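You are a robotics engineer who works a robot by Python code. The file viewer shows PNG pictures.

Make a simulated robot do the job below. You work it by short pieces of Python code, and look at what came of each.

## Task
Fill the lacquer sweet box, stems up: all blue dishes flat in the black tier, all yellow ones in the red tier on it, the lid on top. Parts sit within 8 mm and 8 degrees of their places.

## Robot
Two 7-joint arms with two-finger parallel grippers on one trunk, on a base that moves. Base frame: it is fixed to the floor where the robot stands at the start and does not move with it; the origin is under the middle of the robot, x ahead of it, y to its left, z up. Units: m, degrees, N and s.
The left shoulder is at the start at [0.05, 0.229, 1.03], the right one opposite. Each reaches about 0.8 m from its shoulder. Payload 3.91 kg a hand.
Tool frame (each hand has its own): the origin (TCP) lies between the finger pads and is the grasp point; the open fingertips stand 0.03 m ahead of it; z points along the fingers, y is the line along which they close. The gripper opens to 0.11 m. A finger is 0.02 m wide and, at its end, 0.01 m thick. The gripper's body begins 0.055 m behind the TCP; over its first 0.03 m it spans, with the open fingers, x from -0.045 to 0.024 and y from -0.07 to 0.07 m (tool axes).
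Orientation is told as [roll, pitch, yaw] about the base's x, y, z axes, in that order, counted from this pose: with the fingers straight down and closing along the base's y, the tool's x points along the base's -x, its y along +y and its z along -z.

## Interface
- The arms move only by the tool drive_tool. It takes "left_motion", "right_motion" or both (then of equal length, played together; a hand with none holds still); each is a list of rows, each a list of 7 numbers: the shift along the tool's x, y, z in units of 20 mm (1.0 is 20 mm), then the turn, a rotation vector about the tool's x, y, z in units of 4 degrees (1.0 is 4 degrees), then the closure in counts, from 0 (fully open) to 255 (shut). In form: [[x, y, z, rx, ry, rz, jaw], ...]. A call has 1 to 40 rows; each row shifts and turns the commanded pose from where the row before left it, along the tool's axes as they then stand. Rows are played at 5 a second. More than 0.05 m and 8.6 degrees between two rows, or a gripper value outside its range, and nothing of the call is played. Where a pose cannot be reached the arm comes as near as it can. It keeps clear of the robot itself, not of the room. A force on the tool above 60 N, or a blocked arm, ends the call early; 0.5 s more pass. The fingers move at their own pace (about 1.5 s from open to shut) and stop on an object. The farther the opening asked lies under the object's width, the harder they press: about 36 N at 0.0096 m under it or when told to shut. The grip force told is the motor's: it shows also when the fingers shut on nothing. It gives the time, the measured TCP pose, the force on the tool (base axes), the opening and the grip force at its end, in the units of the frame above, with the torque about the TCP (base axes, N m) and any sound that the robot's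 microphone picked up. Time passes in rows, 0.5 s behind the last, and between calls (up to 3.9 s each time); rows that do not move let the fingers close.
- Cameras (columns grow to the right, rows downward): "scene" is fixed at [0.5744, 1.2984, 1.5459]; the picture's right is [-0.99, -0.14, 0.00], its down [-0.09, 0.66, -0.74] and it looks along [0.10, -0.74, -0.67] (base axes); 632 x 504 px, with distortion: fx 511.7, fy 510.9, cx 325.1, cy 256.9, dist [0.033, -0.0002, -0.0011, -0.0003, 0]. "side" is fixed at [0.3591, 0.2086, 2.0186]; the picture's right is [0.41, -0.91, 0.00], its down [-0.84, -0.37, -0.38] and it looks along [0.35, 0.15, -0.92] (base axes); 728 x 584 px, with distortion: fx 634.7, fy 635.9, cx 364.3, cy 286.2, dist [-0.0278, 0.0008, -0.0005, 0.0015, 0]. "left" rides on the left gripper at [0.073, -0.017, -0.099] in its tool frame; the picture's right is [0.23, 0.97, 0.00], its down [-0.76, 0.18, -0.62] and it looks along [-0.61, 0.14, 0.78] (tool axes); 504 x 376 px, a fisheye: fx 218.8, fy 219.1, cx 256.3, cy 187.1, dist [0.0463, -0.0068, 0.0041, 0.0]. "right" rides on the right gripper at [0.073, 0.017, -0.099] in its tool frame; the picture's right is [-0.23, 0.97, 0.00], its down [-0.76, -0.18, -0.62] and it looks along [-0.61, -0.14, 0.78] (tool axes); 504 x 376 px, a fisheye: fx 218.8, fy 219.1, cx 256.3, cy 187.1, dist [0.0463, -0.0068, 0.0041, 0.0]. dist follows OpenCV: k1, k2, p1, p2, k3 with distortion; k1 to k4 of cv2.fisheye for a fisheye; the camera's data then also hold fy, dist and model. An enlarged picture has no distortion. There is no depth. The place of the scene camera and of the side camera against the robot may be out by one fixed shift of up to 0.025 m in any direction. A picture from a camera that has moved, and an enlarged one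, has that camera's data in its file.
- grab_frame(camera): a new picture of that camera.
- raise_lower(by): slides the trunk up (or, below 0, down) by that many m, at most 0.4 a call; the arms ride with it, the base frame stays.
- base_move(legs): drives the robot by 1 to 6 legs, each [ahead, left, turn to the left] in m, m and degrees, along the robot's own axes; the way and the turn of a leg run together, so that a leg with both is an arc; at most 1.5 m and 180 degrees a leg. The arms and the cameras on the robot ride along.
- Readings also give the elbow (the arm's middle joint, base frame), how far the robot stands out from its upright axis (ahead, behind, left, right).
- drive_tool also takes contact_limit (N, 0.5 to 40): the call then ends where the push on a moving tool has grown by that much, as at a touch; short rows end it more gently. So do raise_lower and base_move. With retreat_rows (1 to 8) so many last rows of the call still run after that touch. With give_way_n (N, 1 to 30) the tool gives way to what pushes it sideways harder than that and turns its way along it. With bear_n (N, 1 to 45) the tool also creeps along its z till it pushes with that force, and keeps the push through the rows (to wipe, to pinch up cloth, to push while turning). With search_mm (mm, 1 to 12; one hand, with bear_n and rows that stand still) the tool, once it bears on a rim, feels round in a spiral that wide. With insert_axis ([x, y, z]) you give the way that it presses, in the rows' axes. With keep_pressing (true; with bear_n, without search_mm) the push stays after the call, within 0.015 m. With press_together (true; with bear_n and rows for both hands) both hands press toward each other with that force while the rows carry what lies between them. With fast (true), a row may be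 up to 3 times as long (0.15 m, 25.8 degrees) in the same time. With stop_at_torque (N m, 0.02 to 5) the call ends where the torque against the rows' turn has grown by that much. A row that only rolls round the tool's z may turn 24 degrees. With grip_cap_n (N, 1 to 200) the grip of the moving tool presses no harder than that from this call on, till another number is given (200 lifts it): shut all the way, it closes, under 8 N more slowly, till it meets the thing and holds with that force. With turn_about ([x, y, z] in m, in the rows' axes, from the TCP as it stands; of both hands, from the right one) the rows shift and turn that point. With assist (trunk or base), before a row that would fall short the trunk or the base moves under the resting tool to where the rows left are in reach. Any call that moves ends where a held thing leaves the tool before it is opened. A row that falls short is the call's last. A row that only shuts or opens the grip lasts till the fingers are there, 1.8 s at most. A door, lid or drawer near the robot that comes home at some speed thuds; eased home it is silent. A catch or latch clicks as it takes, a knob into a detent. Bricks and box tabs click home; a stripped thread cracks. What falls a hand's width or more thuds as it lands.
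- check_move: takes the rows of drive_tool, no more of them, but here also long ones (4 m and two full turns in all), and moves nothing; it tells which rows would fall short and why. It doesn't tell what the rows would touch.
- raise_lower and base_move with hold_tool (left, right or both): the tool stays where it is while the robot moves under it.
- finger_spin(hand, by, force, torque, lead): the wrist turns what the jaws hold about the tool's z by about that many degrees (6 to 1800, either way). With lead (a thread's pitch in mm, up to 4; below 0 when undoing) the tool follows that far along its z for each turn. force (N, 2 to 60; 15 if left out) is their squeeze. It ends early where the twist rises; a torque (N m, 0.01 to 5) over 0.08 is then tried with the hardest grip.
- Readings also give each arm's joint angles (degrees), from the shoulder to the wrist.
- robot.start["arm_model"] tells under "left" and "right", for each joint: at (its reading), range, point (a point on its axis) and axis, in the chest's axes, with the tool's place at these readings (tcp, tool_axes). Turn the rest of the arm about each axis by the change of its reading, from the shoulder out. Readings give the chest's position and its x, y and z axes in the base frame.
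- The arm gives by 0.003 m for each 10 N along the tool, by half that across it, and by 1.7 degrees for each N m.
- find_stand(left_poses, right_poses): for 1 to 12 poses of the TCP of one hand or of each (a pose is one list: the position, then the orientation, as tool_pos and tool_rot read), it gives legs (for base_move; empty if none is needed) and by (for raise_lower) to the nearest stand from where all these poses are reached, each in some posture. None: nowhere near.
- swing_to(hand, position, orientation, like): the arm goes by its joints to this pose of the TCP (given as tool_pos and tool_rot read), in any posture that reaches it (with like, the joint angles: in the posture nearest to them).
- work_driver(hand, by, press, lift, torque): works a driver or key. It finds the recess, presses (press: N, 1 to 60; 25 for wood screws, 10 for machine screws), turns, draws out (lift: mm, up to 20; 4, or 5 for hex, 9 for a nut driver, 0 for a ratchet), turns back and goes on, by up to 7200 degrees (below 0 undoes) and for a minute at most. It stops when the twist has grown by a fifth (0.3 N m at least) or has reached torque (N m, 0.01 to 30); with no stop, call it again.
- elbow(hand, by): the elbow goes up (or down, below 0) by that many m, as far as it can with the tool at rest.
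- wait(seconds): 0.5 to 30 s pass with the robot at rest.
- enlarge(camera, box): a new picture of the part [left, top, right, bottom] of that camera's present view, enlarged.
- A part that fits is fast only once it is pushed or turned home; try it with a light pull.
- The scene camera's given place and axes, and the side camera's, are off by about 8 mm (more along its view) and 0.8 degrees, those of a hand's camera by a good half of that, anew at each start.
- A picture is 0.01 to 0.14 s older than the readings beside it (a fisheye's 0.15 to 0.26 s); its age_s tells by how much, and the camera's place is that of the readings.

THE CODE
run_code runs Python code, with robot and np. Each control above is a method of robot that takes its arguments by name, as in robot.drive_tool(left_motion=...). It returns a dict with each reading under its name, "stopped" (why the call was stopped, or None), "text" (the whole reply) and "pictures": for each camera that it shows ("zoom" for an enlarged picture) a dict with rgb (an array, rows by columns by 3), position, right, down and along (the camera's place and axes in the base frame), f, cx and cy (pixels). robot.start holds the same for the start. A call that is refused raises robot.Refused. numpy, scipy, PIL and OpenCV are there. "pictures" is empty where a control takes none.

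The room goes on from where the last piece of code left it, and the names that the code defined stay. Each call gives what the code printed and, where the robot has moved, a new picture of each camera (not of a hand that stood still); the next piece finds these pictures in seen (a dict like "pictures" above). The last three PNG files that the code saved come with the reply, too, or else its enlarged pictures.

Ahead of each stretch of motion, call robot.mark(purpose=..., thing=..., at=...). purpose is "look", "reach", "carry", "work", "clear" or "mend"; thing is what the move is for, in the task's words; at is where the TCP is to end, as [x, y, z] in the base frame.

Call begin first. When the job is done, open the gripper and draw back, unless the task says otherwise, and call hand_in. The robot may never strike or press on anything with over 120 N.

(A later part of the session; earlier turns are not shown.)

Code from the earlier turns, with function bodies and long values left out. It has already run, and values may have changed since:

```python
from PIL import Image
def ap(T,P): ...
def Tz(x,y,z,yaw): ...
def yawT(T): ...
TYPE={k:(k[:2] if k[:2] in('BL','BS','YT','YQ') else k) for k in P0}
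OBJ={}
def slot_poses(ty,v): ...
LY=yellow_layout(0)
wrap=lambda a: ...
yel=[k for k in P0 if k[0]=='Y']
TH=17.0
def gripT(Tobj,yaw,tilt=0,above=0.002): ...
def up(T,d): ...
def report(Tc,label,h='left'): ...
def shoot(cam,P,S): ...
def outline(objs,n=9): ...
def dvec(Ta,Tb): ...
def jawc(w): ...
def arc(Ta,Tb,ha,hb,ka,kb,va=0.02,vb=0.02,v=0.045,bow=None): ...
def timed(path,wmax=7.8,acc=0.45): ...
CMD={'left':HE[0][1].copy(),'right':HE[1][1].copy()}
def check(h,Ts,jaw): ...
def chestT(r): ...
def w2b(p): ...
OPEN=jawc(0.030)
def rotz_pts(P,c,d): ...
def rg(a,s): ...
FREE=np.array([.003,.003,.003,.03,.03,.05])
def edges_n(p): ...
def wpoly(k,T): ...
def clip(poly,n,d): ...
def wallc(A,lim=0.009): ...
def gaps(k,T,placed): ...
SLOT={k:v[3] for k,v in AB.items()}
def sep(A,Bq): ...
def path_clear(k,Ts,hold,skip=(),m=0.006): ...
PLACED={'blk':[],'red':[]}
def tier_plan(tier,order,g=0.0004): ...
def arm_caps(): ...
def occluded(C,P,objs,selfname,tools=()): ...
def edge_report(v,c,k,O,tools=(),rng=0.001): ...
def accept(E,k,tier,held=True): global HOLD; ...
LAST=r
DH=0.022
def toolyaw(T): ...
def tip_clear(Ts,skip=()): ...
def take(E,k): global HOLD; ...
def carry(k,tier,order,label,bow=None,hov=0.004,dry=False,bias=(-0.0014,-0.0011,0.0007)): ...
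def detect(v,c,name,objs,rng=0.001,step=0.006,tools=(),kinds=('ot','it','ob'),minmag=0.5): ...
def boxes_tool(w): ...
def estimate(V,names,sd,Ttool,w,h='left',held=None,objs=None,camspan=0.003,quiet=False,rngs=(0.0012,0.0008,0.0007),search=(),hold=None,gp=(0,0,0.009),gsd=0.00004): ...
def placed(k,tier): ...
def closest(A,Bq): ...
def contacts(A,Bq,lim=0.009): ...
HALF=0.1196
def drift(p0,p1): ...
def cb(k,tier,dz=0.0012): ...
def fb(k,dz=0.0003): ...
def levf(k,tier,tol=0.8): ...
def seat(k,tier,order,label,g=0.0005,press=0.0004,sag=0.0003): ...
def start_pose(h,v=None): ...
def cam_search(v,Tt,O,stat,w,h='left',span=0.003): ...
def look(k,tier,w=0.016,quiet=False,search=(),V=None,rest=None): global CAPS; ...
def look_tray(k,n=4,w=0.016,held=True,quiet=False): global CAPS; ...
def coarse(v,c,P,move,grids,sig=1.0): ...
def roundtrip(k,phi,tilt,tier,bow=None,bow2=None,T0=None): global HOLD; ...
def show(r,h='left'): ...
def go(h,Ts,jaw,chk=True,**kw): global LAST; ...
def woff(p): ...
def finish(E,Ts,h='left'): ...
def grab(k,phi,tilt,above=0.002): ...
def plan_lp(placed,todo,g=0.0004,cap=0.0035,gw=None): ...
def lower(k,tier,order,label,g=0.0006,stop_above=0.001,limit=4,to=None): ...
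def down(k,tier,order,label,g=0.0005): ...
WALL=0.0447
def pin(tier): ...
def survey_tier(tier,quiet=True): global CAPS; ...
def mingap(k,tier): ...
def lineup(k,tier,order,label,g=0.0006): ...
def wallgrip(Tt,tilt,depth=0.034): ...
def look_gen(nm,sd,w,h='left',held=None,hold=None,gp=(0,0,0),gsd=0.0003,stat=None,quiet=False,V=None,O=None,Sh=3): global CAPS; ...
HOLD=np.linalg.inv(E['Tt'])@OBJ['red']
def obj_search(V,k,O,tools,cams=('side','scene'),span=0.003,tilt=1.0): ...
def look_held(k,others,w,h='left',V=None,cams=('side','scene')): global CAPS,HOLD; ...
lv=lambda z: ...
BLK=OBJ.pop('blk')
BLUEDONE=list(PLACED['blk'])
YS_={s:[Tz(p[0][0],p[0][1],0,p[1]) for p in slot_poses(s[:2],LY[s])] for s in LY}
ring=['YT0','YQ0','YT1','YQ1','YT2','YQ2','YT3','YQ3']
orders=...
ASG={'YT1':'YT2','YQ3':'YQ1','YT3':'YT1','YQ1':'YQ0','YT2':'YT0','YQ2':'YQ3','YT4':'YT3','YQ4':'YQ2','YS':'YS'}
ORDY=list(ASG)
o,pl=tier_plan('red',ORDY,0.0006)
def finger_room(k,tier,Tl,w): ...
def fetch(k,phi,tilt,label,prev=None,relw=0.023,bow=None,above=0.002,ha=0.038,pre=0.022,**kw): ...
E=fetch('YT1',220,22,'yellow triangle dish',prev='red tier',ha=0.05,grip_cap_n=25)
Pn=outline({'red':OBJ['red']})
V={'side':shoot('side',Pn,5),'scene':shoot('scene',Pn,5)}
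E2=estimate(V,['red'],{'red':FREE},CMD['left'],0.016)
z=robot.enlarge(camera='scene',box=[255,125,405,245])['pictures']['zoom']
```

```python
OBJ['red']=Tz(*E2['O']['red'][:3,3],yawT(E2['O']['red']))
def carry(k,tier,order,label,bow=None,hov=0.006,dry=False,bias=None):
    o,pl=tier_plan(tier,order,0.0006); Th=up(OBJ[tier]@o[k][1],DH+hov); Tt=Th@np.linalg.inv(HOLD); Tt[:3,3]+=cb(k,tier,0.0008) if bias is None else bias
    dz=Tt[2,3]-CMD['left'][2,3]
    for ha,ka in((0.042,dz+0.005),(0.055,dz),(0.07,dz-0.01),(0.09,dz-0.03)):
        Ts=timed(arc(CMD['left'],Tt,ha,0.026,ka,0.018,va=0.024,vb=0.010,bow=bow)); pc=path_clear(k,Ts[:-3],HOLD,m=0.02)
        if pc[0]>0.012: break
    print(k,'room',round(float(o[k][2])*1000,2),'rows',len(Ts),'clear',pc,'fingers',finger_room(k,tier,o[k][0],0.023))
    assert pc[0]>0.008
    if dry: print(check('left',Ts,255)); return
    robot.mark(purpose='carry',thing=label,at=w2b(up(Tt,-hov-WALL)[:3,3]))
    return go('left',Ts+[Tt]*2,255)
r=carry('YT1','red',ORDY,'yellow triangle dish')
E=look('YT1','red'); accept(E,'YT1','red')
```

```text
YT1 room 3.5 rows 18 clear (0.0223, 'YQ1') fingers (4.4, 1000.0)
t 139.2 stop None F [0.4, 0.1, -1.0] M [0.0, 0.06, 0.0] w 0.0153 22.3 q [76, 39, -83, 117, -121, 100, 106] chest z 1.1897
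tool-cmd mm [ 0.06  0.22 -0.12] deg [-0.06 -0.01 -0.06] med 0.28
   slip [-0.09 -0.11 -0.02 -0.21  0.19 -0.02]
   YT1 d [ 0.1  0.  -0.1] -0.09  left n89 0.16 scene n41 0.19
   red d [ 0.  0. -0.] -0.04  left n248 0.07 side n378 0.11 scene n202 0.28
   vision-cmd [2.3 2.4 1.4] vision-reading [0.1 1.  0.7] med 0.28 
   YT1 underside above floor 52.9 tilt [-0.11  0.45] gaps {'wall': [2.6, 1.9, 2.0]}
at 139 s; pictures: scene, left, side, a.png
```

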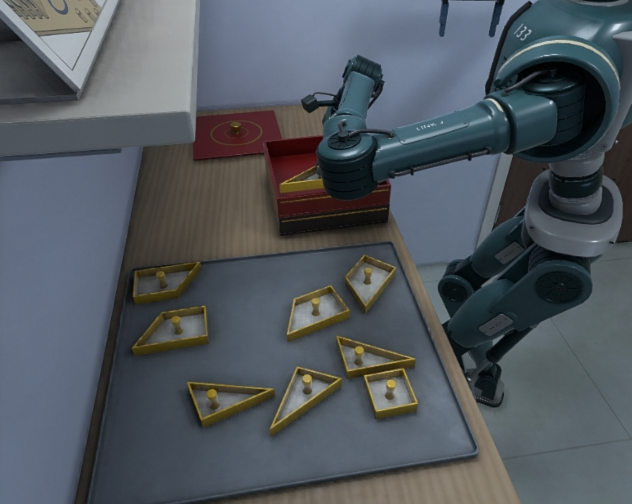

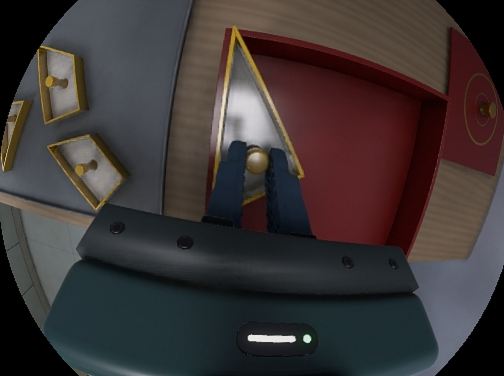

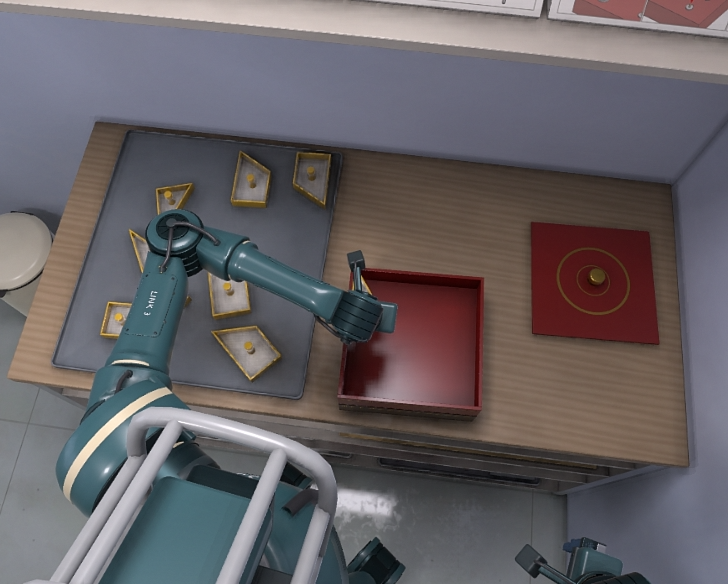

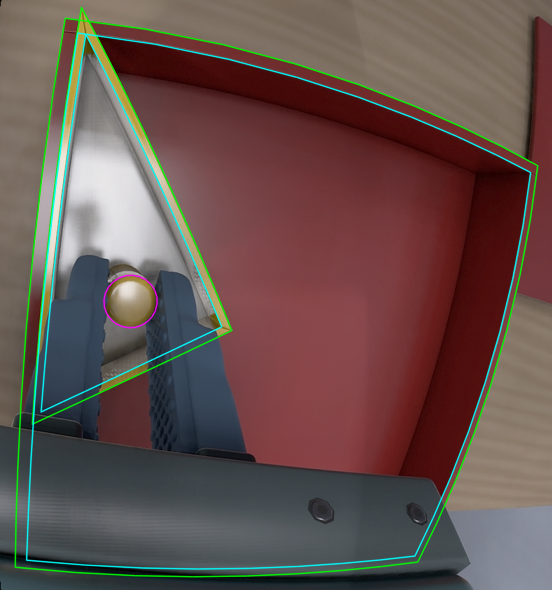

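```python
r=lower('YT1','red',ORDY,'yellow triangle dish',g=0.0007,stop_above=0.0015)
E=look('YT1','red',quiet=True); accept(E,'YT1','red'); assert E['ok'] and not r['stopped']
r,hh=seat('YT1','red',ORDY,'yellow triangle dish',g=0.0005)
```

```text
room 3.5 corr mm [-0.1 -1.1 -0. ] at rims {'wall': [2.8, 1.1, 1.0]} final {'wall': [2.8, 0.7, 0.7]}
t 142.4 stop None F [0.8, 0.5, 0.3] M [0.02, 0.09, 0.0] w 0.0153 22.4 q [71, 38, -87, 115, -128, 94, 107] chest z 1.1897
   vision-cmd [-1.  -1.5 -1.2] vision-reading [ 0.7 -0.7  0.8] med 0.28 
   YT1 underside above floor 0.2 tilt [0.13 0.35] gaps {'wall': [4.2, 1.5, 1.8]}
corr mm [ 0.9  1.6 -0.2] aim {'wall': [2.8, 0.5, 0.5]}
t 143.4 stop None F [0.4, -1.1, 0.7] M [-0.04, -0.02, -0.01] w 0.0153 22.4 q [71, 39, -87, 115, -128, 94, 106] chest z 1.1897
   vision-cmd [ 1.2 -0.1  0.6] vision-reading [-0.4 -0.8  0.6] med 0.27 
   YT1 underside above floor 0.1 tilt [0.21 0.44] gaps {'wall': [1.6, 1.7, 0.9]}
at 143 s; pictures: scene, left, side, a.png
```

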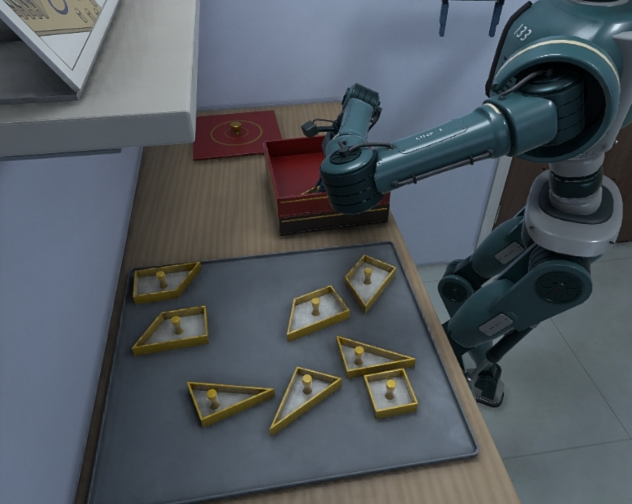

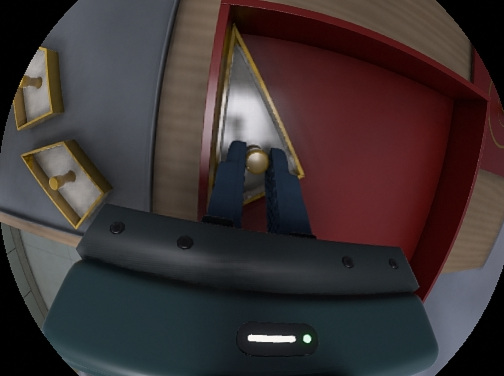

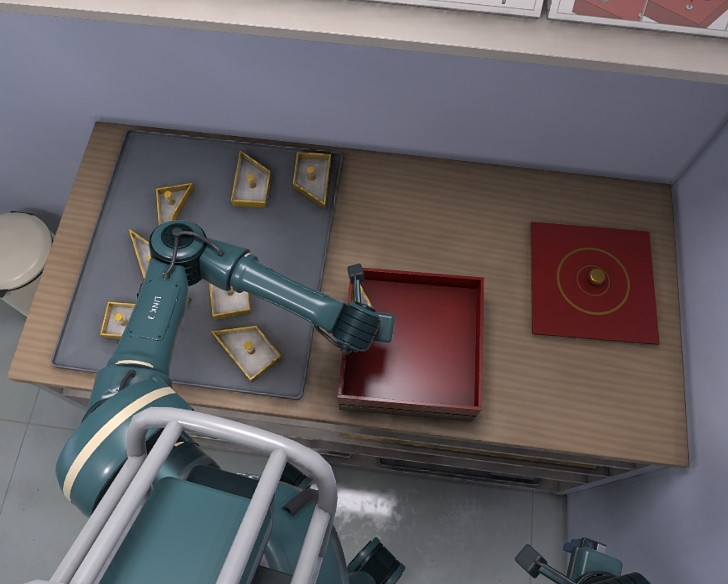

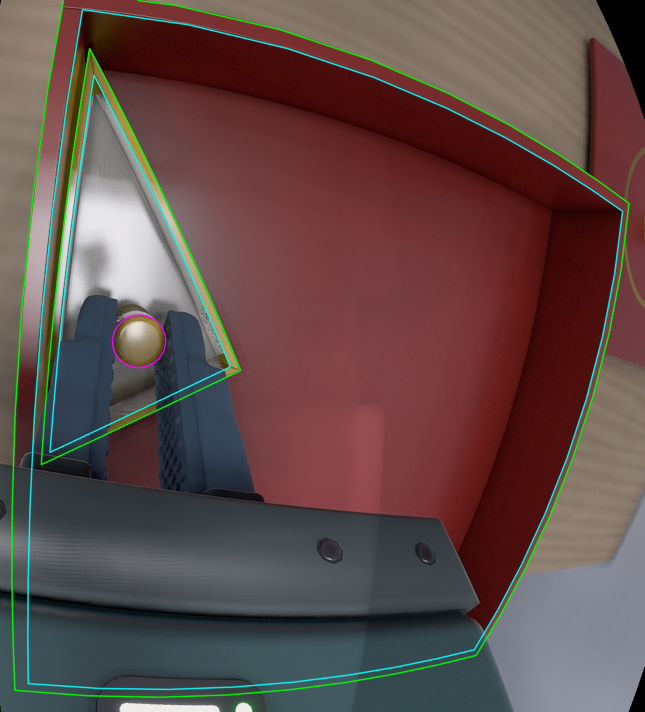

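```python
def room_after(k,tier,order,g=0.0005):
    Ti=np.linalg.inv(OBJ[tier]); pl={m:Ti@OBJ[m] for m in PLACED[tier]+[k]}
    for gg in(g,0.0002,0,-0.0004):
        o=plan_lp(pl,{m:SLOT[m] for m in order if m not in pl},gg)
        if o: return gg,{m:round(float(v[2])*1000,1) for m,v in o.items()}
print(room_after('YT1','red',ORDY))
o,pl=tier_plan('red',ORDY,0.0005); print({m:round(float(v[2])*1000,1) for m,v in o.items()})
```

```text
(0.0005, {'YQ3': 3.5, 'YT3': 3.2, 'YQ1': 3.5, 'YT2': 3.5, 'YQ2': 3.5, 'YT4': 3.5, 'YQ4': 2.5, 'YS': 2.3})
{'YT1': 3.5, 'YQ3': 3.5, 'YT3': 3.3, 'YQ1': 3.5, 'YT2': 3.5, 'YQ2': 3.5, 'YT4': 3.5, 'YQ4': 2.3, 'YS': 2.3}
at 143 s; pictures: none, as the robot has not moved
```

```python
def fetch(k,phi,tilt,label,prev=None,relw=0.023,bow=None,above=0.0028,ha=0.038,pre=0.021,**kw):
    G=gripT(OBJ[k],TH+phi,tilt,above); Gc=up(G,pre); Gc[:3,3]+=fb(k,0); T0=CMD['left']; dz=T0[2,3]+ha-(Gc[2,3]+0.028)
    Ts=timed(arc(T0,Gc,ha,0.028,0.025,max(dz,0)+0.018,va=0.02,vb=0.012,bow=bow)); tc=tip_clear(Ts[:-1]); assert tc[0]>0.008,tc
    jw=[jawc(relw) if np.linalg.norm((T-T0)[:3,3])<0.03 else OPEN for T in Ts]
    t=check('left',Ts,jw); assert 'short' not in t,t
    if prev:
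        robot.mark(purpose='clear',thing=prev,at=w2b(T0[:3,3]))
        go('left',[T0],jawc(relw),chk=False)
    robot.mark(purpose='reach',thing=label,at=w2b(G[:3,3]))
    go('left',Ts+[Gc,Gc],jw+[OPEN,OPEN],chk=False,**kw)
    return grab(k,phi,tilt,above)
placed('YT1','red')
roundtrip('YQ3',160,0,'red')
E=fetch('YQ3',160,0,'yellow trapezoid dish',prev='yellow triangle dish')
survey_tier('red')
r=carry('YQ3','red',ORDY,'yellow trapezoid dish')
E=look('YQ3','red',quiet=True); accept(E,'YQ3','red')
```

```text
YQ3 160 0 place yaw 177 fingers [31.7, 39.6] every row is in reach
t 144.0 stop None F [-0.1, 0.3, -0.1] M [-0.01, -0.02, 0.02] w 0.023 0.0 q [71, 39, -87, 114, -128, 94, 106] chest z 1.1897
t 147.1 stop None F [-0.4, -0.7, -0.9] M [-0.03, 0.0, 0.01] w 0.0301 0.1 q [62, 87, -84, 112, -100, 71, 40] chest z 1.1856
   vision-cmd [-1.3 -0.9 -2.6] vision-reading [-0.7  0.3  0.5] med 0.18 
t 149.1 stop None F [-0.3, 0.9, -0.7] M [-0.05, 0.01, -0.01] w 0.0151 23.9 q [61, 86, -85, 111, -101, 68, 40] chest z 1.1856
   vision-cmd [-1.1 -0.2  1.8] vision-reading [0.6 0.5 0.2] med 0.17 
   nudged [-0.  -0.  -0.   0.  -0.  -0.1]
in hand [ 1.04 -0.29 34.59]
   survey moved {'red': 0.1, 'YT1': 0.4} med 0.31
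YQ3 room 3.5 rows 15 clear (0.0332, 'red') fingers (32.9, 38.9)
t 152.6 stop None F [0.2, -0.6, -1.6] M [0.01, 0.02, 0.02] w 0.015 23.5 q [80, 32, -81, 84, -98, 93, 82] chest z 1.1877
   vision-cmd [4.1 2.8 0. ] vision-reading [ 0.2 -0.2  0.6] med 0.45 
   YQ3 underside above floor 51.6 tilt [ 0.02 -0.18] gaps {'wall': [-1.4, -0.7, 6.0], 'YT1': [4.6, 4.8]}
at 153 s; pictures: scene, left, side, a.png
```

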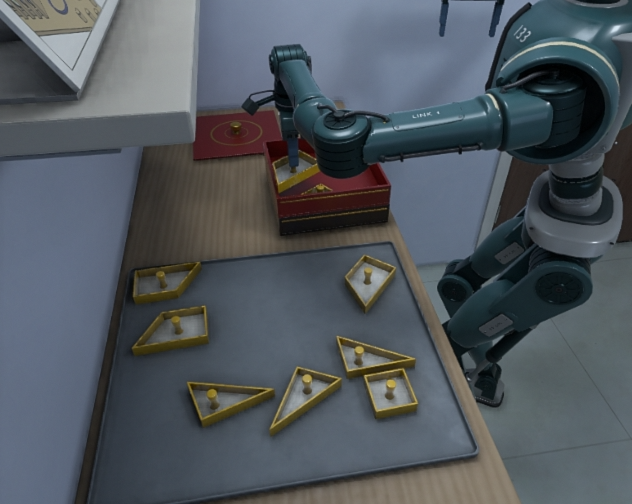

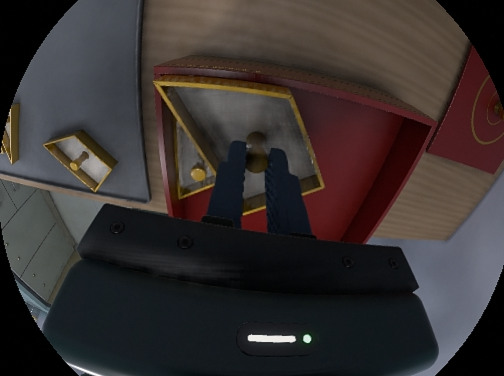

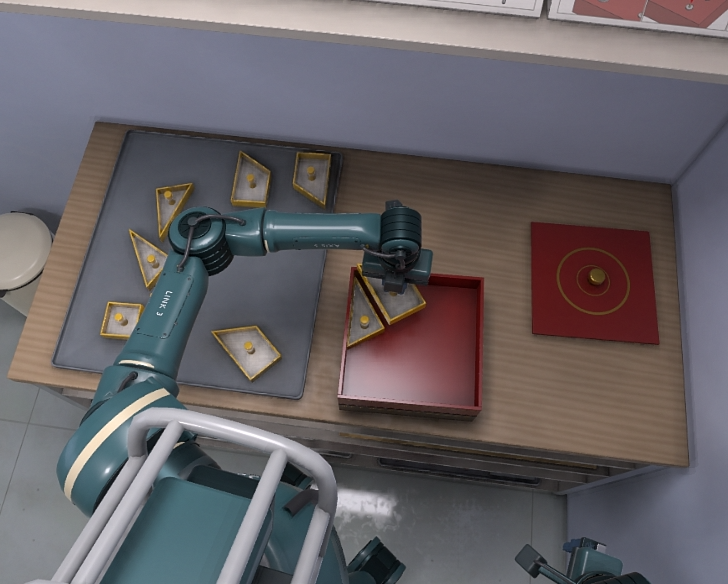

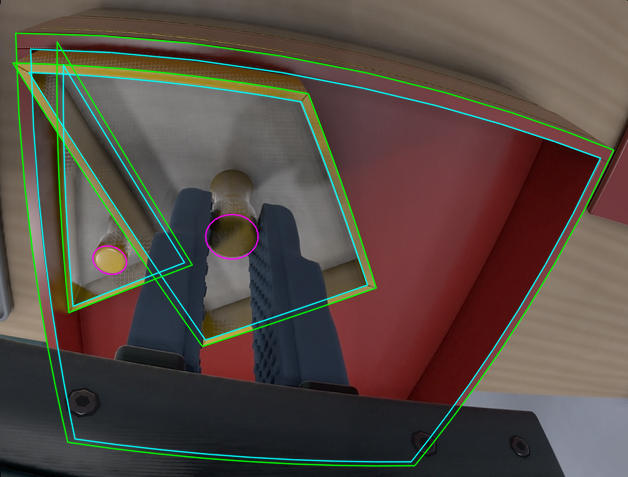

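```python
def put(k,tier,order,label,g=0.0006,need=1.2):
    r=lower(k,tier,order,label,to=True,g=g)
    E=look(k,tier,quiet=True); accept(E,k,tier); assert E['ok'] and not r['stopped']
    if mingap(k,tier)<need:
        lineup(k,tier,order,label,g); assert mingap(k,tier)>0.7
    r,hh=down(k,tier,order,label,g=g); assert hh<0.004
    if k!=order[-1]:
        o,pl=tier_plan(tier,order,0.0005); best=min(v[2] for m,v in o.items() if m!=k)*1000; ra=room_after(k,tier,order); print('   room after',ra,'best',round(best,1))
        return hh,min(ra[1].values()),best
    return hh,9,9
print(put('YQ3','red',ORDY,'yellow trapezoid dish'))
```

```text
room 3.5 corr mm [-3.5 -1.8 -0. ] at rims {'wall': [1.1, 1.1, 6.2], 'YT1': [3.5, 4.6]} final {'wall': [0.6, 0.6, 2.4], 'YT1': [0.6, 1.7]}
t 154.8 stop None F [0.0, -0.2, -1.6] M [0.02, -0.01, -0.01] w 0.015 24.1 q [78, 31, -82, 84, -100, 91, 83] chest z 1.1877
   vision-cmd [-0.9 -1.1  0.6] vision-reading [0.4 0.5 0.8] med 0.40 
   YQ3 underside above floor 26.1 tilt [0.41 0.18] gaps {'wall': [3.1, 2.6, 6.7], 'YT1': [3.1, 4.8]}
room 3.5 corr mm [1.2 1.5 0. ] at rims {'wall': [1.1, 1.1, 5.9], 'YT1': [3.5, 4.6]} final {'wall': [0.6, 0.6, 2.2], 'YT1': [1.6, 0.6]}
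t 156.8 stop None F [-0.1, -1.0, 0.0] M [0.06, 0.0, 0.05] w 0.015 23.7 q [76, 32, -83, 84, -102, 88, 82] chest z 1.1877
   vision-cmd [0.3 0.7 0.6] vision-reading [0.6 0.3 0.4] med 0.38 
   YQ3 underside above floor 0.4 tilt [0.51 0.04] gaps {'wall': [-0.3, -0.1, 1.7], 'YT1': [1.3, 0.7]}
   room after (0.0005, {'YT3': 2.9, 'YQ1': 3.5, 'YT2': 3.5, 'YQ2': 3.5, 'YT4': 3.5, 'YQ4': 2.6, 'YS': 2.5}) best 2.2
(np.float64(0.00036160411700553174), 2.5, np.float64(2.15190931767672))
at 157 s; pictures: scene, left, side, a.png
```

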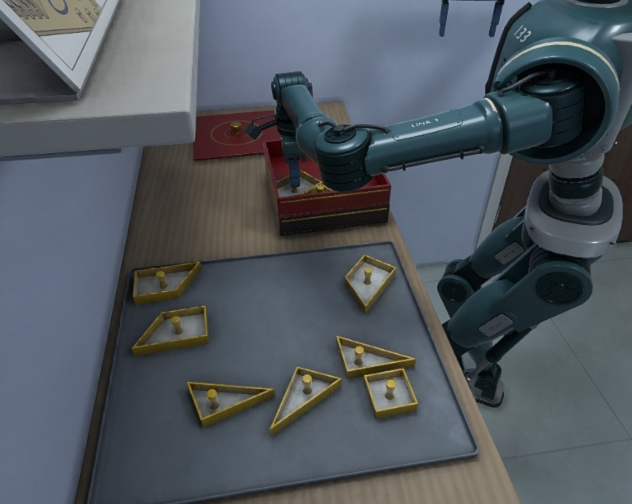

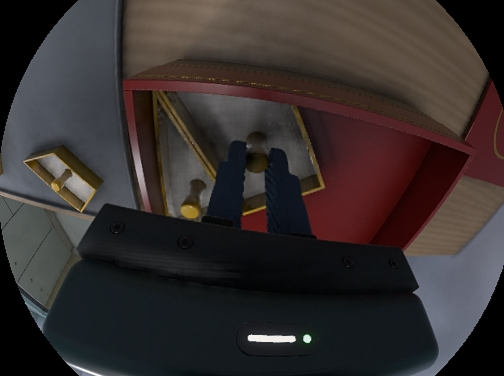

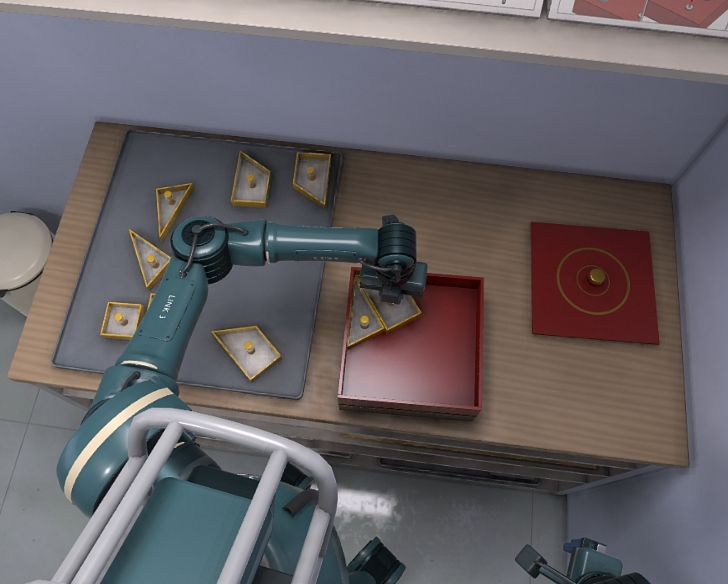

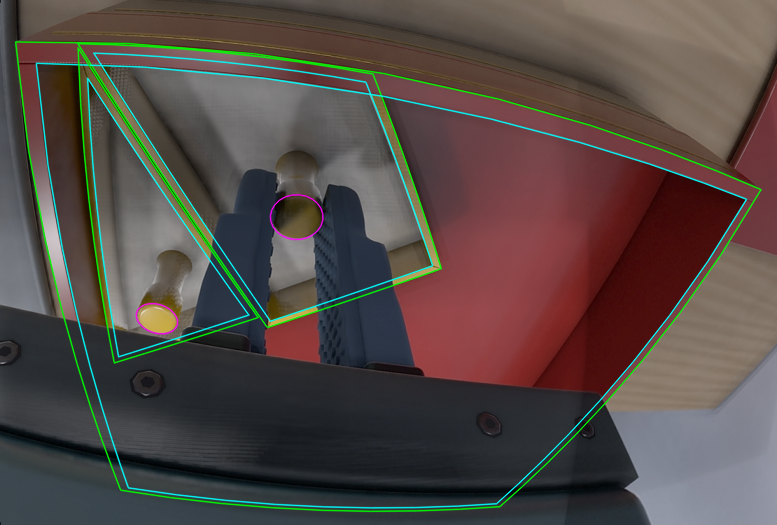

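```python
def cb(k,tier,dz=0.0008): return drift(CMD['left'][:3,3],(OBJ[tier]@SLOT[k])[:3,3])+[-0.0012,-0.0004,dz]
def cycle(k,phi,tilt,label,prev,**kw):
    fetch(k,phi,tilt,label,prev=prev,**kw); survey_tier('red')
    carry(k,'red',ORDY,label); E=look(k,'red',quiet=True); accept(E,k,'red'); assert E['ok']
    return E
placed('YQ3','red')
for phi in(177,200,215): roundtrip('YT3',phi,0,'red')
```

```text
YT3 177 0 place yaw 59 fingers [3.1, 39.9] every row is in reach
YT3 200 0 place yaw 82 fingers [3.4, 47.4] every row is in reach
YT3 215 0 place yaw 97 fingers [4.1, 52.1] every row is in reach
at 157 s; pictures: scene, side
```

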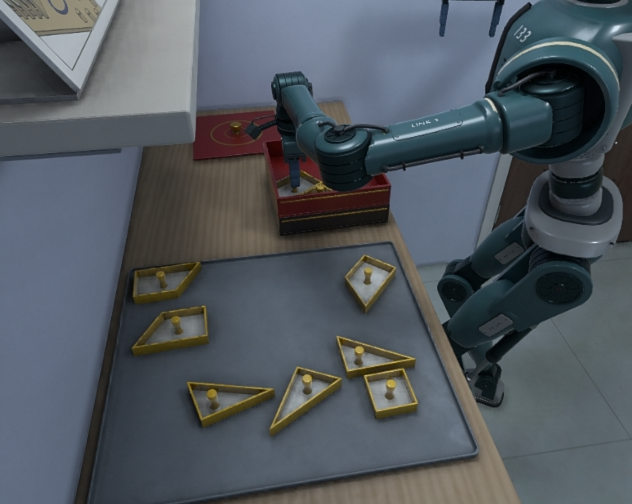

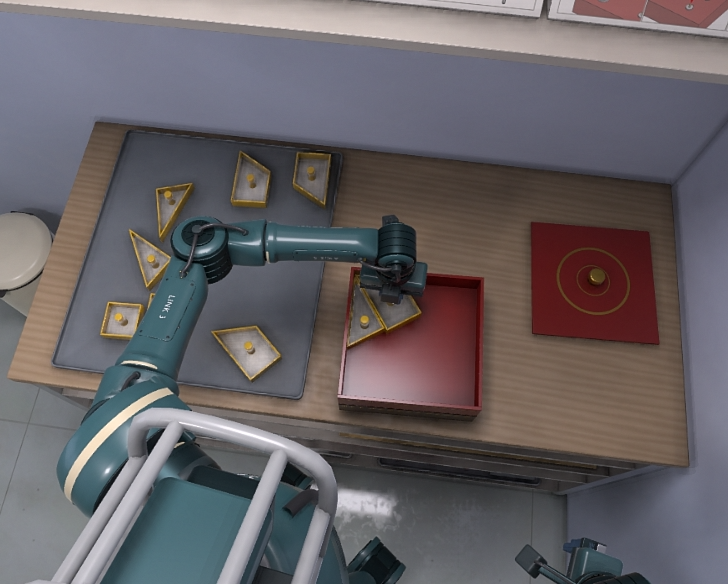

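```python
E=cycle('YT3',208,0,'second yellow triangle dish','yellow trapezoid dish')
```

```text
t 157.4 stop None F [-0.2, -0.6, -0.3] M [-0.02, -0.02, -0.01] w 0.023 0.1 q [76, 32, -83, 84, -102, 88, 82] chest z 1.1877
t 161.7 stop None F [0.4, -0.5, 0.3] M [0.0, 0.01, -0.02] w 0.03 0.1 q [63, 100, -89, 94, -87, 64, 54] chest z 1.1843
   vision-cmd [-5.  -3.2  1.4] vision-reading [ 0.6 -0.   0.1] med 0.17 
t 163.9 stop None F [0.6, -0.4, -0.5] M [0.0, -0.01, 0.01] w 0.015 21.5 q [61, 98, -90, 92, -87, 60, 54] chest z 1.1843
   vision-cmd [ 1.  -0.4 -1.1] vision-reading [0.5 0.4 0.6] med 0.16 
   nudged [-0.4 -0.6  0.   0.   0.   0.4]
in hand [-0.38 -0.23 31.66]
   survey moved {'red': 0.2, 'YT1': 0.1, 'YQ3': 0.1} med 0.36
YT3 room 3.09 rows 22 clear (0.0215, 'YT2') fingers (5.2, 51.1)
t 168.9 stop None F [-0.5, 0.7, -0.4] M [-0.01, 0.02, -0.02] w 0.015 21.1 q [82, 18, -82, 65, -99, 92, -10] chest z 1.1873
   vision-cmd [ 0.1  1.1 -2.9] vision-reading [ 0.4 -0.5  0.1] med 0.31 
   YT3 underside above floor 48.6 tilt [-0.14 -0.17] gaps {'wall': [6.0, 5.7, 2.0], 'YQ3': [-0.5, -0.4]}
at 169 s; pictures: scene, left, side, a.png
```

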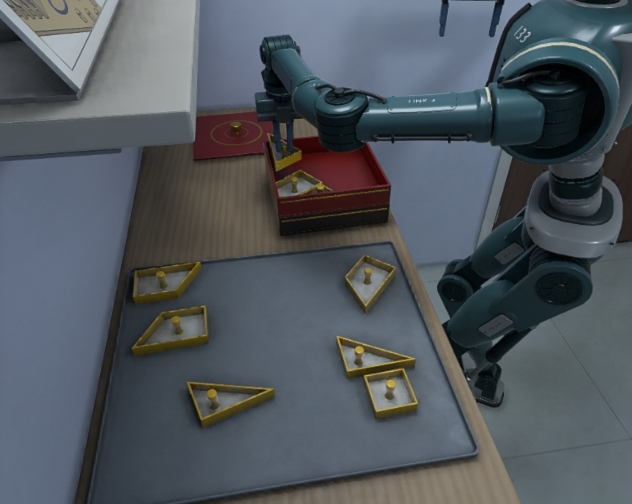

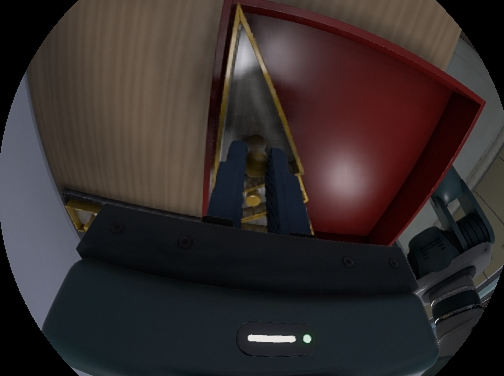

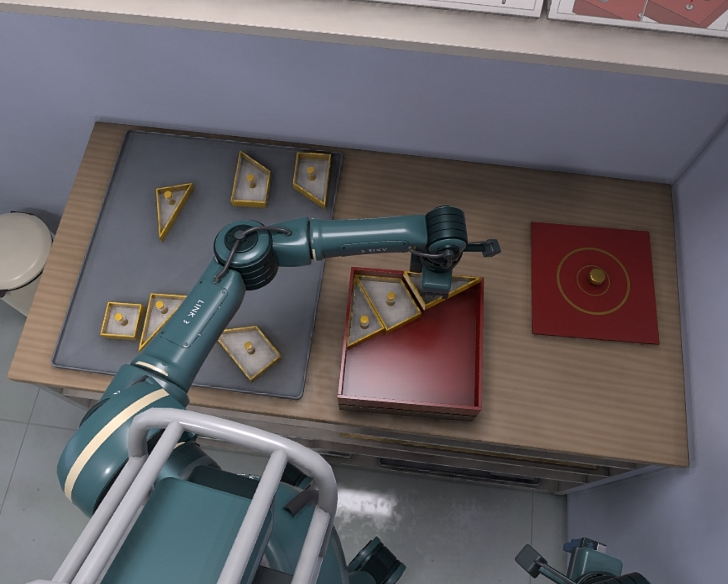

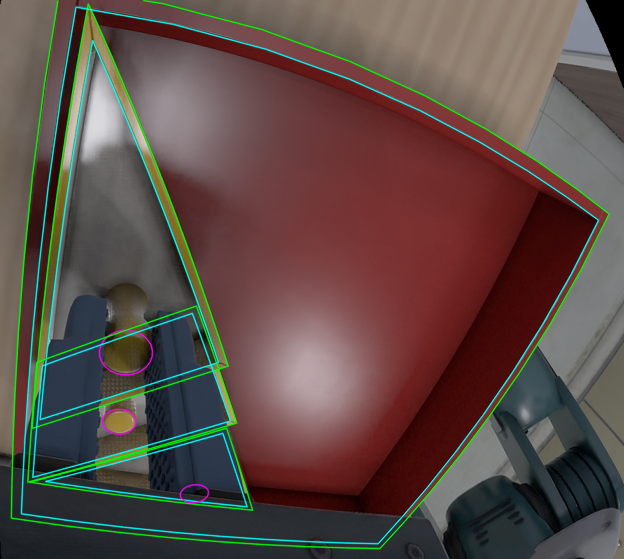

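```python
print(put('YT3','red',ORDY,'second yellow triangle dish'))
roundtrip('YQ1',170,14,'red')
```

```text
room 3.11 corr mm [2.3 1.8 0. ] at rims {'wall': [0.9, 0.9, 0.9], 'YQ3': [3.1, 3.1]} final {'wall': [0.6, 0.6, 2.9], 'YQ3': [1.6, 1.6]}
t 171.1 stop None F [-2.8, -0.6, 0.0] M [0.0, 0.09, -0.05] w 0.015 21.4 q [80, 17, -83, 63, -100, 90, -12] chest z 1.1873
   vision-cmd [0.9 0.8 0.1] vision-reading [-0.6  0.1  0.4] med 0.30 
   YT3 underside above floor 25.6 tilt [ 0.08 -0.39] gaps {'wall': [0.0, -0.1, 1.5], 'YQ3': [3.2, 3.2]}
room 3.14 corr mm [-0.7 -0.9 -0. ] at rims {'wall': [0.9, 0.9, 0.9], 'YQ3': [3.1, 3.1]} final {'wall': [0.6, 0.6, 2.9], 'YQ3': [1.7, 1.7]}
t 173.1 stop None F [0.5, -0.6, -1.1] M [-0.03, -0.01, -0.01] w 0.015 21.6 q [78, 18, -84, 63, -102, 87, -12] chest z 1.1873
   vision-cmd [-0.7  1.8  0.8] vision-reading [-0.7  0.  -0.4] med 0.37 
   YT3 underside above floor 0.4 tilt [ 0.04 -0.43] gaps {'wall': [0.9, 0.5, 4.8], 'YQ3': [0.0, 0.3]}
   room after (0.0005, {'YQ1': 3.5, 'YT2': 3.5, 'YQ2': 3.5, 'YT4': 3.5, 'YQ4': 2.4, 'YS': 2.4}) best 2.4
(np.float64(0.0004307418043392741), 2.4, np.float64(2.438217442369296))
YQ1 170 14 place yaw 112 fingers [25.2, 95.0] every row is in reach
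at 173 s; pictures: scene, left, side, a.png
```

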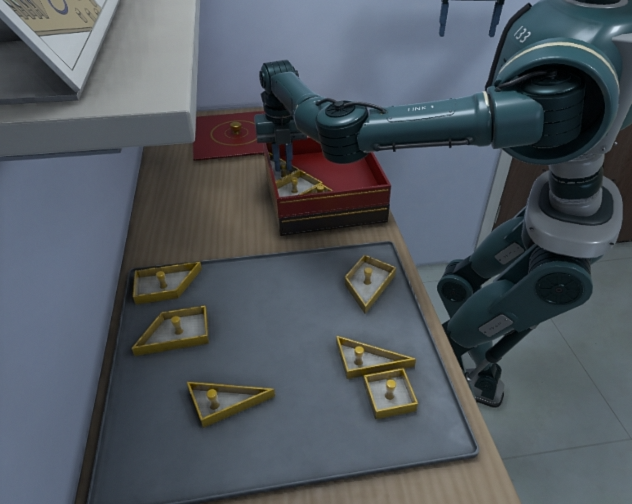

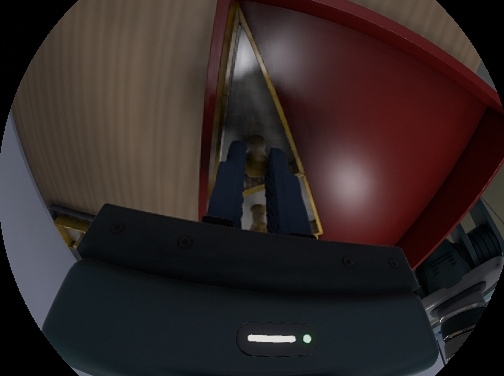

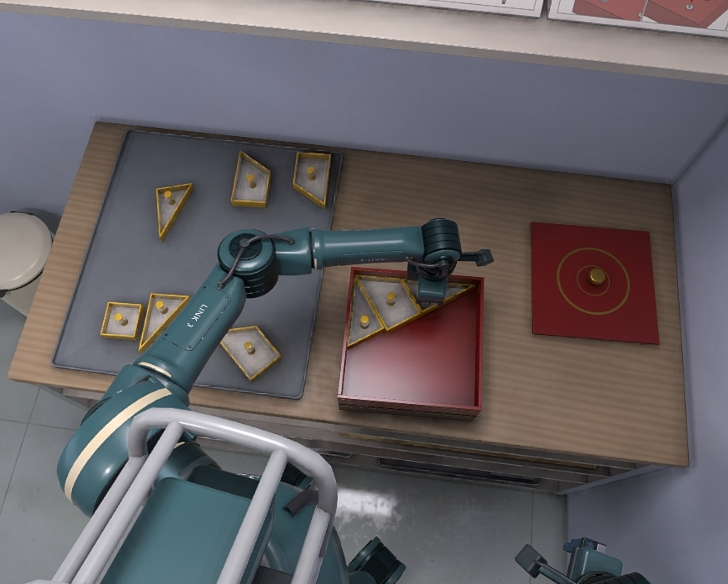

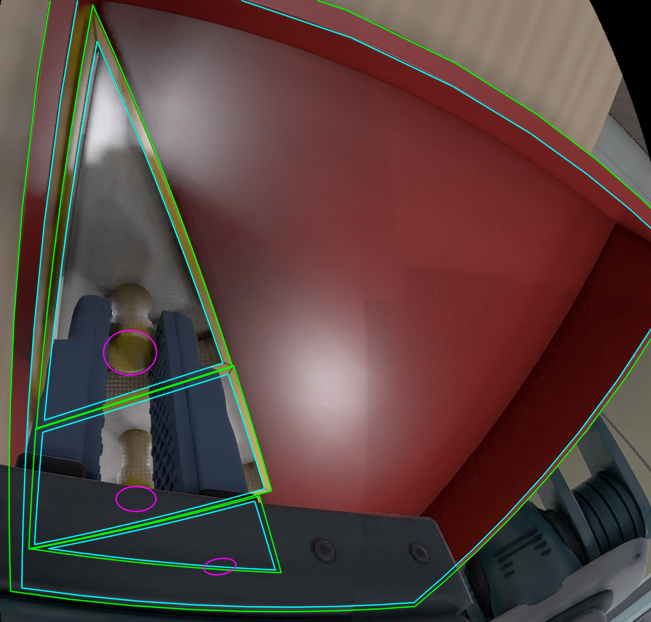

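```python
placed('YT3','red')
E=cycle('YQ1',170,15,'second yellow trapezoid dish','second yellow triangle dish')
```

```text
t 173.7 stop None F [-1.0, 0.0, 0.3] M [0.01, 0.0, -0.02] w 0.0231 0.1 q [78, 18, -84, 63, -102, 87, -12] chest z 1.1873
t 177.6 stop None F [0.0, 0.0, 0.4] M [-0.01, 0.0, 0.01] w 0.0299 0.0 q [67, 59, -73, 51, -101, 66, 16] chest z 1.1873
   vision-cmd [-4.4 -1.8  0.9] vision-reading [ 0.3 -1.  -0.6] med 0.17 
t 179.8 stop None F [0.3, -0.7, 0.9] M [0.02, 0.02, -0.04] w 0.015 21.8 q [65, 56, -73, 47, -101, 63, 14] chest z 1.1873
   vision-cmd [ 0.9 -0.5  0.5] vision-reading [-0.  -0.1  0.6] med 0.16 
   nudged [ 0.   0.4 -0.   0.   0.  -0.5]
in hand [-3.59 -0.25 35.17]
   survey moved {'red': 0.0, 'YT1': 0.2, 'YQ3': 0.1, 'YT3': 0.1} med 0.35
YQ1 room 3.5 rows 19 clear (0.0336, 'red') fingers (24.6, 36.9)
t 184.0 stop None F [0.5, -0.2, -1.7] M [0.04, 0.02, 0.01] w 0.015 21.7 q [79, 19, -80, 79, -108, 81, 25] chest z 1.1884
   vision-cmd [ 4.4  1.4 -1.4] vision-reading [ 0.3  0.4 -0. ] med 0.38 
   YQ1 underside above floor 50.1 tilt [ 0.07 -0.04] gaps {'wall': [2.4, 2.3, 2.1], 'YQ3': [2.5], 'YT3': [3.0, 2.8]}
at 184 s; pictures: scene, left, side, a.png
```

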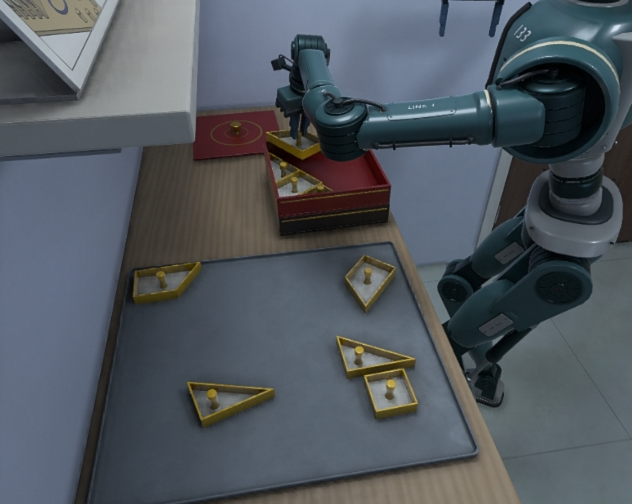

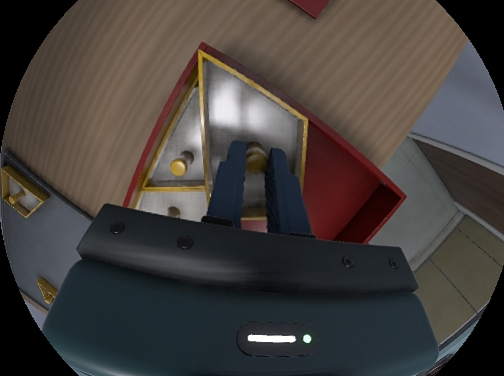

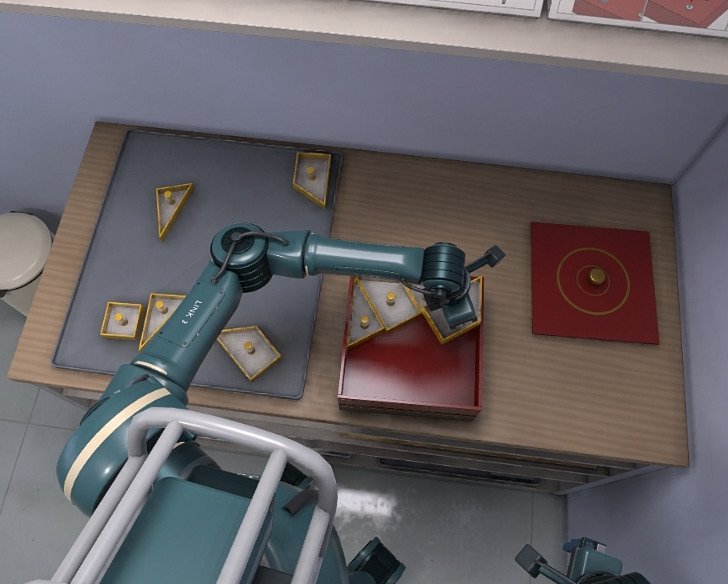

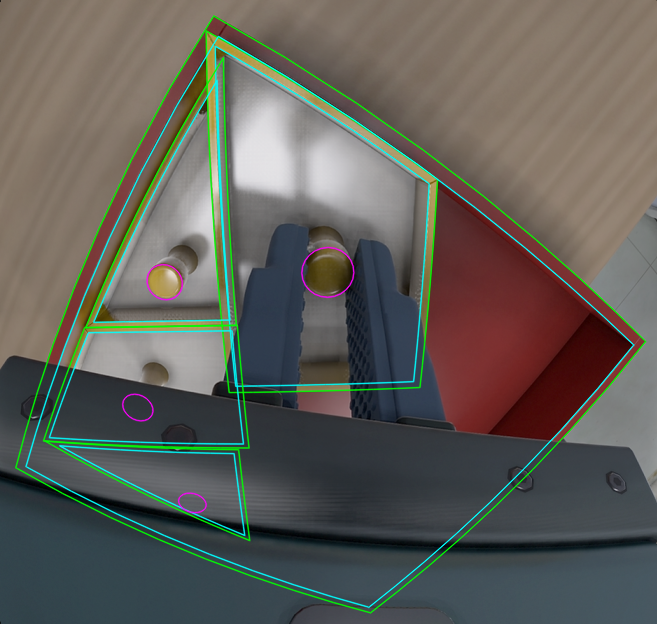

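```python
print(put('YQ1','red',ORDY,'second yellow trapezoid dish'))
for a in((140,0),(165,0),(165,8)): roundtrip('YT2',*a,'red')
report(np.linalg.inv(chestT(LAST))@gripT(OBJ['YT2'],TH+165,0),'YT2')
```

```text
room 3.5 corr mm [-0.9  0.6 -0. ] at rims {'wall': [3.2, 1.1, 1.1], 'YQ3': [3.5], 'YT3': [4.0, 4.2]} final {'wall': [0.6, 0.6, 0.6], 'YQ3': [1.5], 'YT3': [2.0, 2.2]}
t 186.2 stop None F [0.0, -0.4, -1.5] M [-0.03, 0.02, -0.06] w 0.015 22.1 q [77, 19, -81, 78, -109, 78, 24] chest z 1.1884
   vision-cmd [ 1.4 -0.7  0.1] vision-reading [ 0.  -0.1  0.5] med 0.40 
   YQ1 underside above floor 25.6 tilt [ 0.11 -0.04] gaps {'wall': [2.0, 0.4, -0.0], 'YQ3': [3.4], 'YT3': [4.0, 3.6]}
room 3.5 corr mm [-1.3  0.6 -0. ] at rims {'wall': [3.2, 1.1, 1.1], 'YQ3': [3.5], 'YT3': [4.1, 4.3]} final {'wall': [0.6, 0.6, 0.6], 'YQ3': [1.5], 'YT3': [2.2, 2.3]}
t 188.2 stop None F [0.3, 1.4, -1.0] M [0.01, -0.02, 0.02] w 0.015 21.9 q [75, 18, -82, 76, -110, 76, 23] chest z 1.1884
   vision-cmd [0.1 0.3 0.4] vision-reading [ 0.3 -0.1  0.6] med 0.35 
   YQ1 underside above floor 0.0 tilt [0.23 0.14] gaps {'wall': [0.7, 0.6, 0.9], 'YQ3': [1.4], 'YT3': [1.7, 2.4]}
   room after (0.0005, {'YT2': 3.5, 'YQ2': 3.5, 'YT4': 3.5, 'YQ4': 2.5, 'YS': 2.4}) best 2.4
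(np.float64(3.188797810221855e-05), 2.4, np.float64(2.3843760591980168))
YT2 140 0 place yaw 157 fingers [2.7, 101.5] every row is in reach
YT2 165 0 place yaw 182 fingers [4.9, 106.6] every row is in reach
YT2 165 8 place yaw 182 fingers [4.9, 105.7] every row is in reach
YT2 d 0.588 swivel -25 135 low -25 [51, 35, 53, 39, 156, 95, -41]
at 188 s; pictures: scene, left, side, a.png
```

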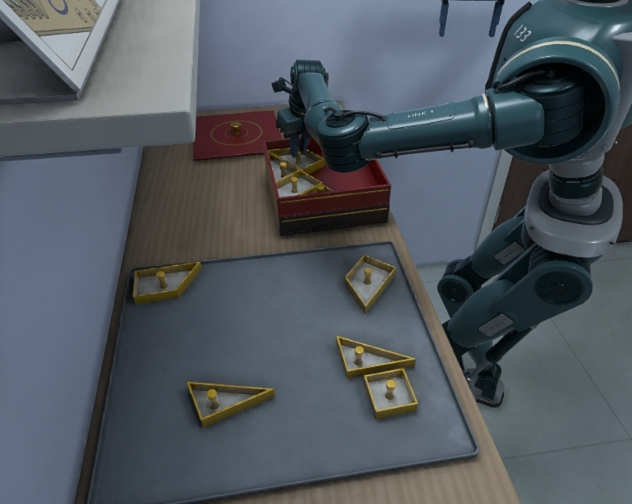

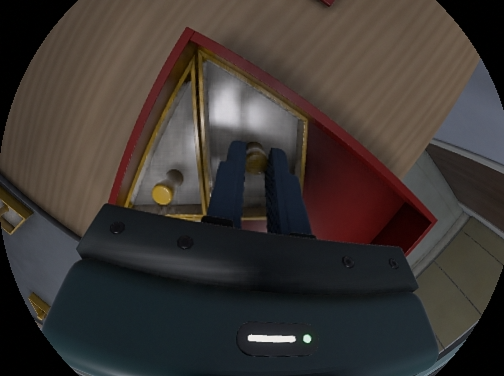

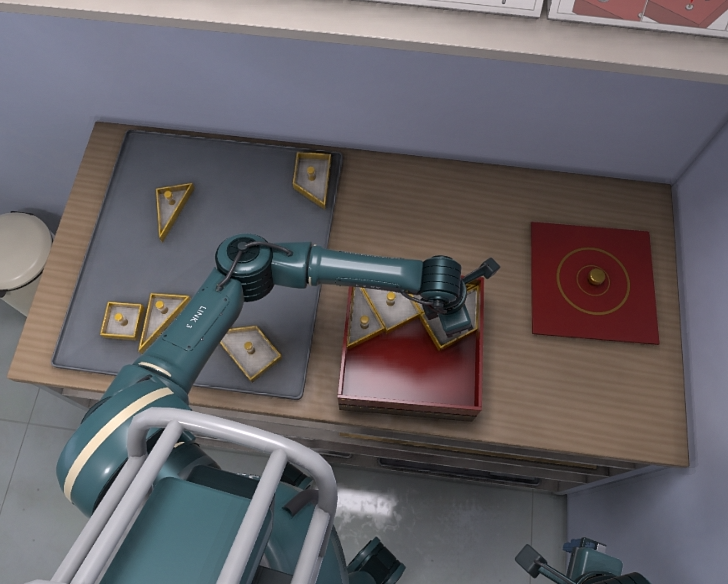

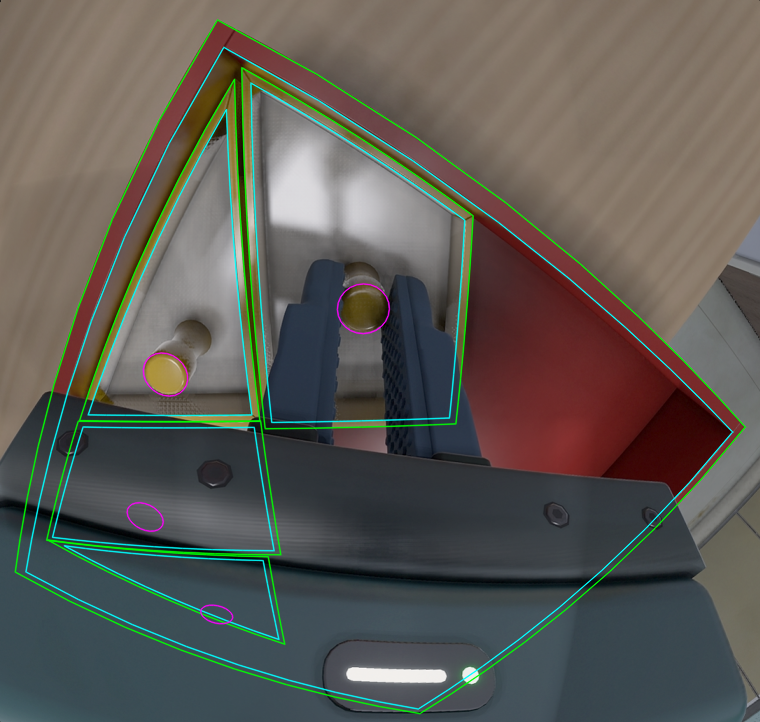

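```python
placed('YQ1','red')
E=cycle('YT2',165,10,'third yellow triangle dish','second yellow trapezoid dish')
```

```text
t 188.8 stop None F [0.0, 0.4, 0.4] M [0.0, 0.0, 0.0] w 0.0228 0.1 q [75, 18, -82, 76, -110, 76, 23] chest z 1.1884
t 193.5 stop None F [0.9, -0.1, 0.6] M [-0.01, 0.01, -0.05] w 0.0298 0.0 q [58, 79, -75, 57, -85, 64, -6] chest z 1.1883
   vision-cmd [-5.9  0.5  1.1] vision-reading [ 0.1 -0.4  0.8] med 0.16 
t 195.8 stop None F [-0.5, -0.5, -0.3] M [0.0, -0.02, 0.0] w 0.0149 21.0 q [59, 77, -80, 54, -82, 60, -7] chest z 1.1886
code51:11: RuntimeWarning: Mean of empty slice.
  uv=proj(c,P-d); sc.append(map_coordinates(gm,[uv[:,1],uv[:,0]],order=1,mode='constant').mean())
numpy/_core/_methods.py:144: RuntimeWarning: invalid value encountered in divide
  ret = ret.dtype.type(ret / rcount)
   vision-cmd [-1.   1.1 -1. ] vision-reading [-0.7  2.9  0.9] med 0.17 
   nudged [ 0.2 -1.5 -0.   0.   0.  -0.5]
in hand [-1.67 -0.14 33.31]
   survey moved {'red': 0.0, 'YT1': 0.2, 'YQ3': 0.0, 'YT3': 0.2, 'YQ1': 0.2} med 0.34
YT2 room 3.5 rows 23 clear (0.0334, 'red') fingers (5.2, 51.4)
t 200.9 stop None F [0.0, -0.7, -1.3] M [0.04, 0.0, -0.02] w 0.0149 21.1 q [81, 4, -82, 73, -111, 96, 103] chest z 1.187
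   vision-cmd [ 5.4 -2.5  0.5] vision-reading [0.2 0.2 0.5] med 0.29 
   YT2 underside above floor 52.0 tilt [0.25 0.02] gaps {'wall': [2.5, -2.0, -3.1], 'YQ1': [5.0, 5.2]}
at 201 s; pictures: scene, left, side, a.png
```

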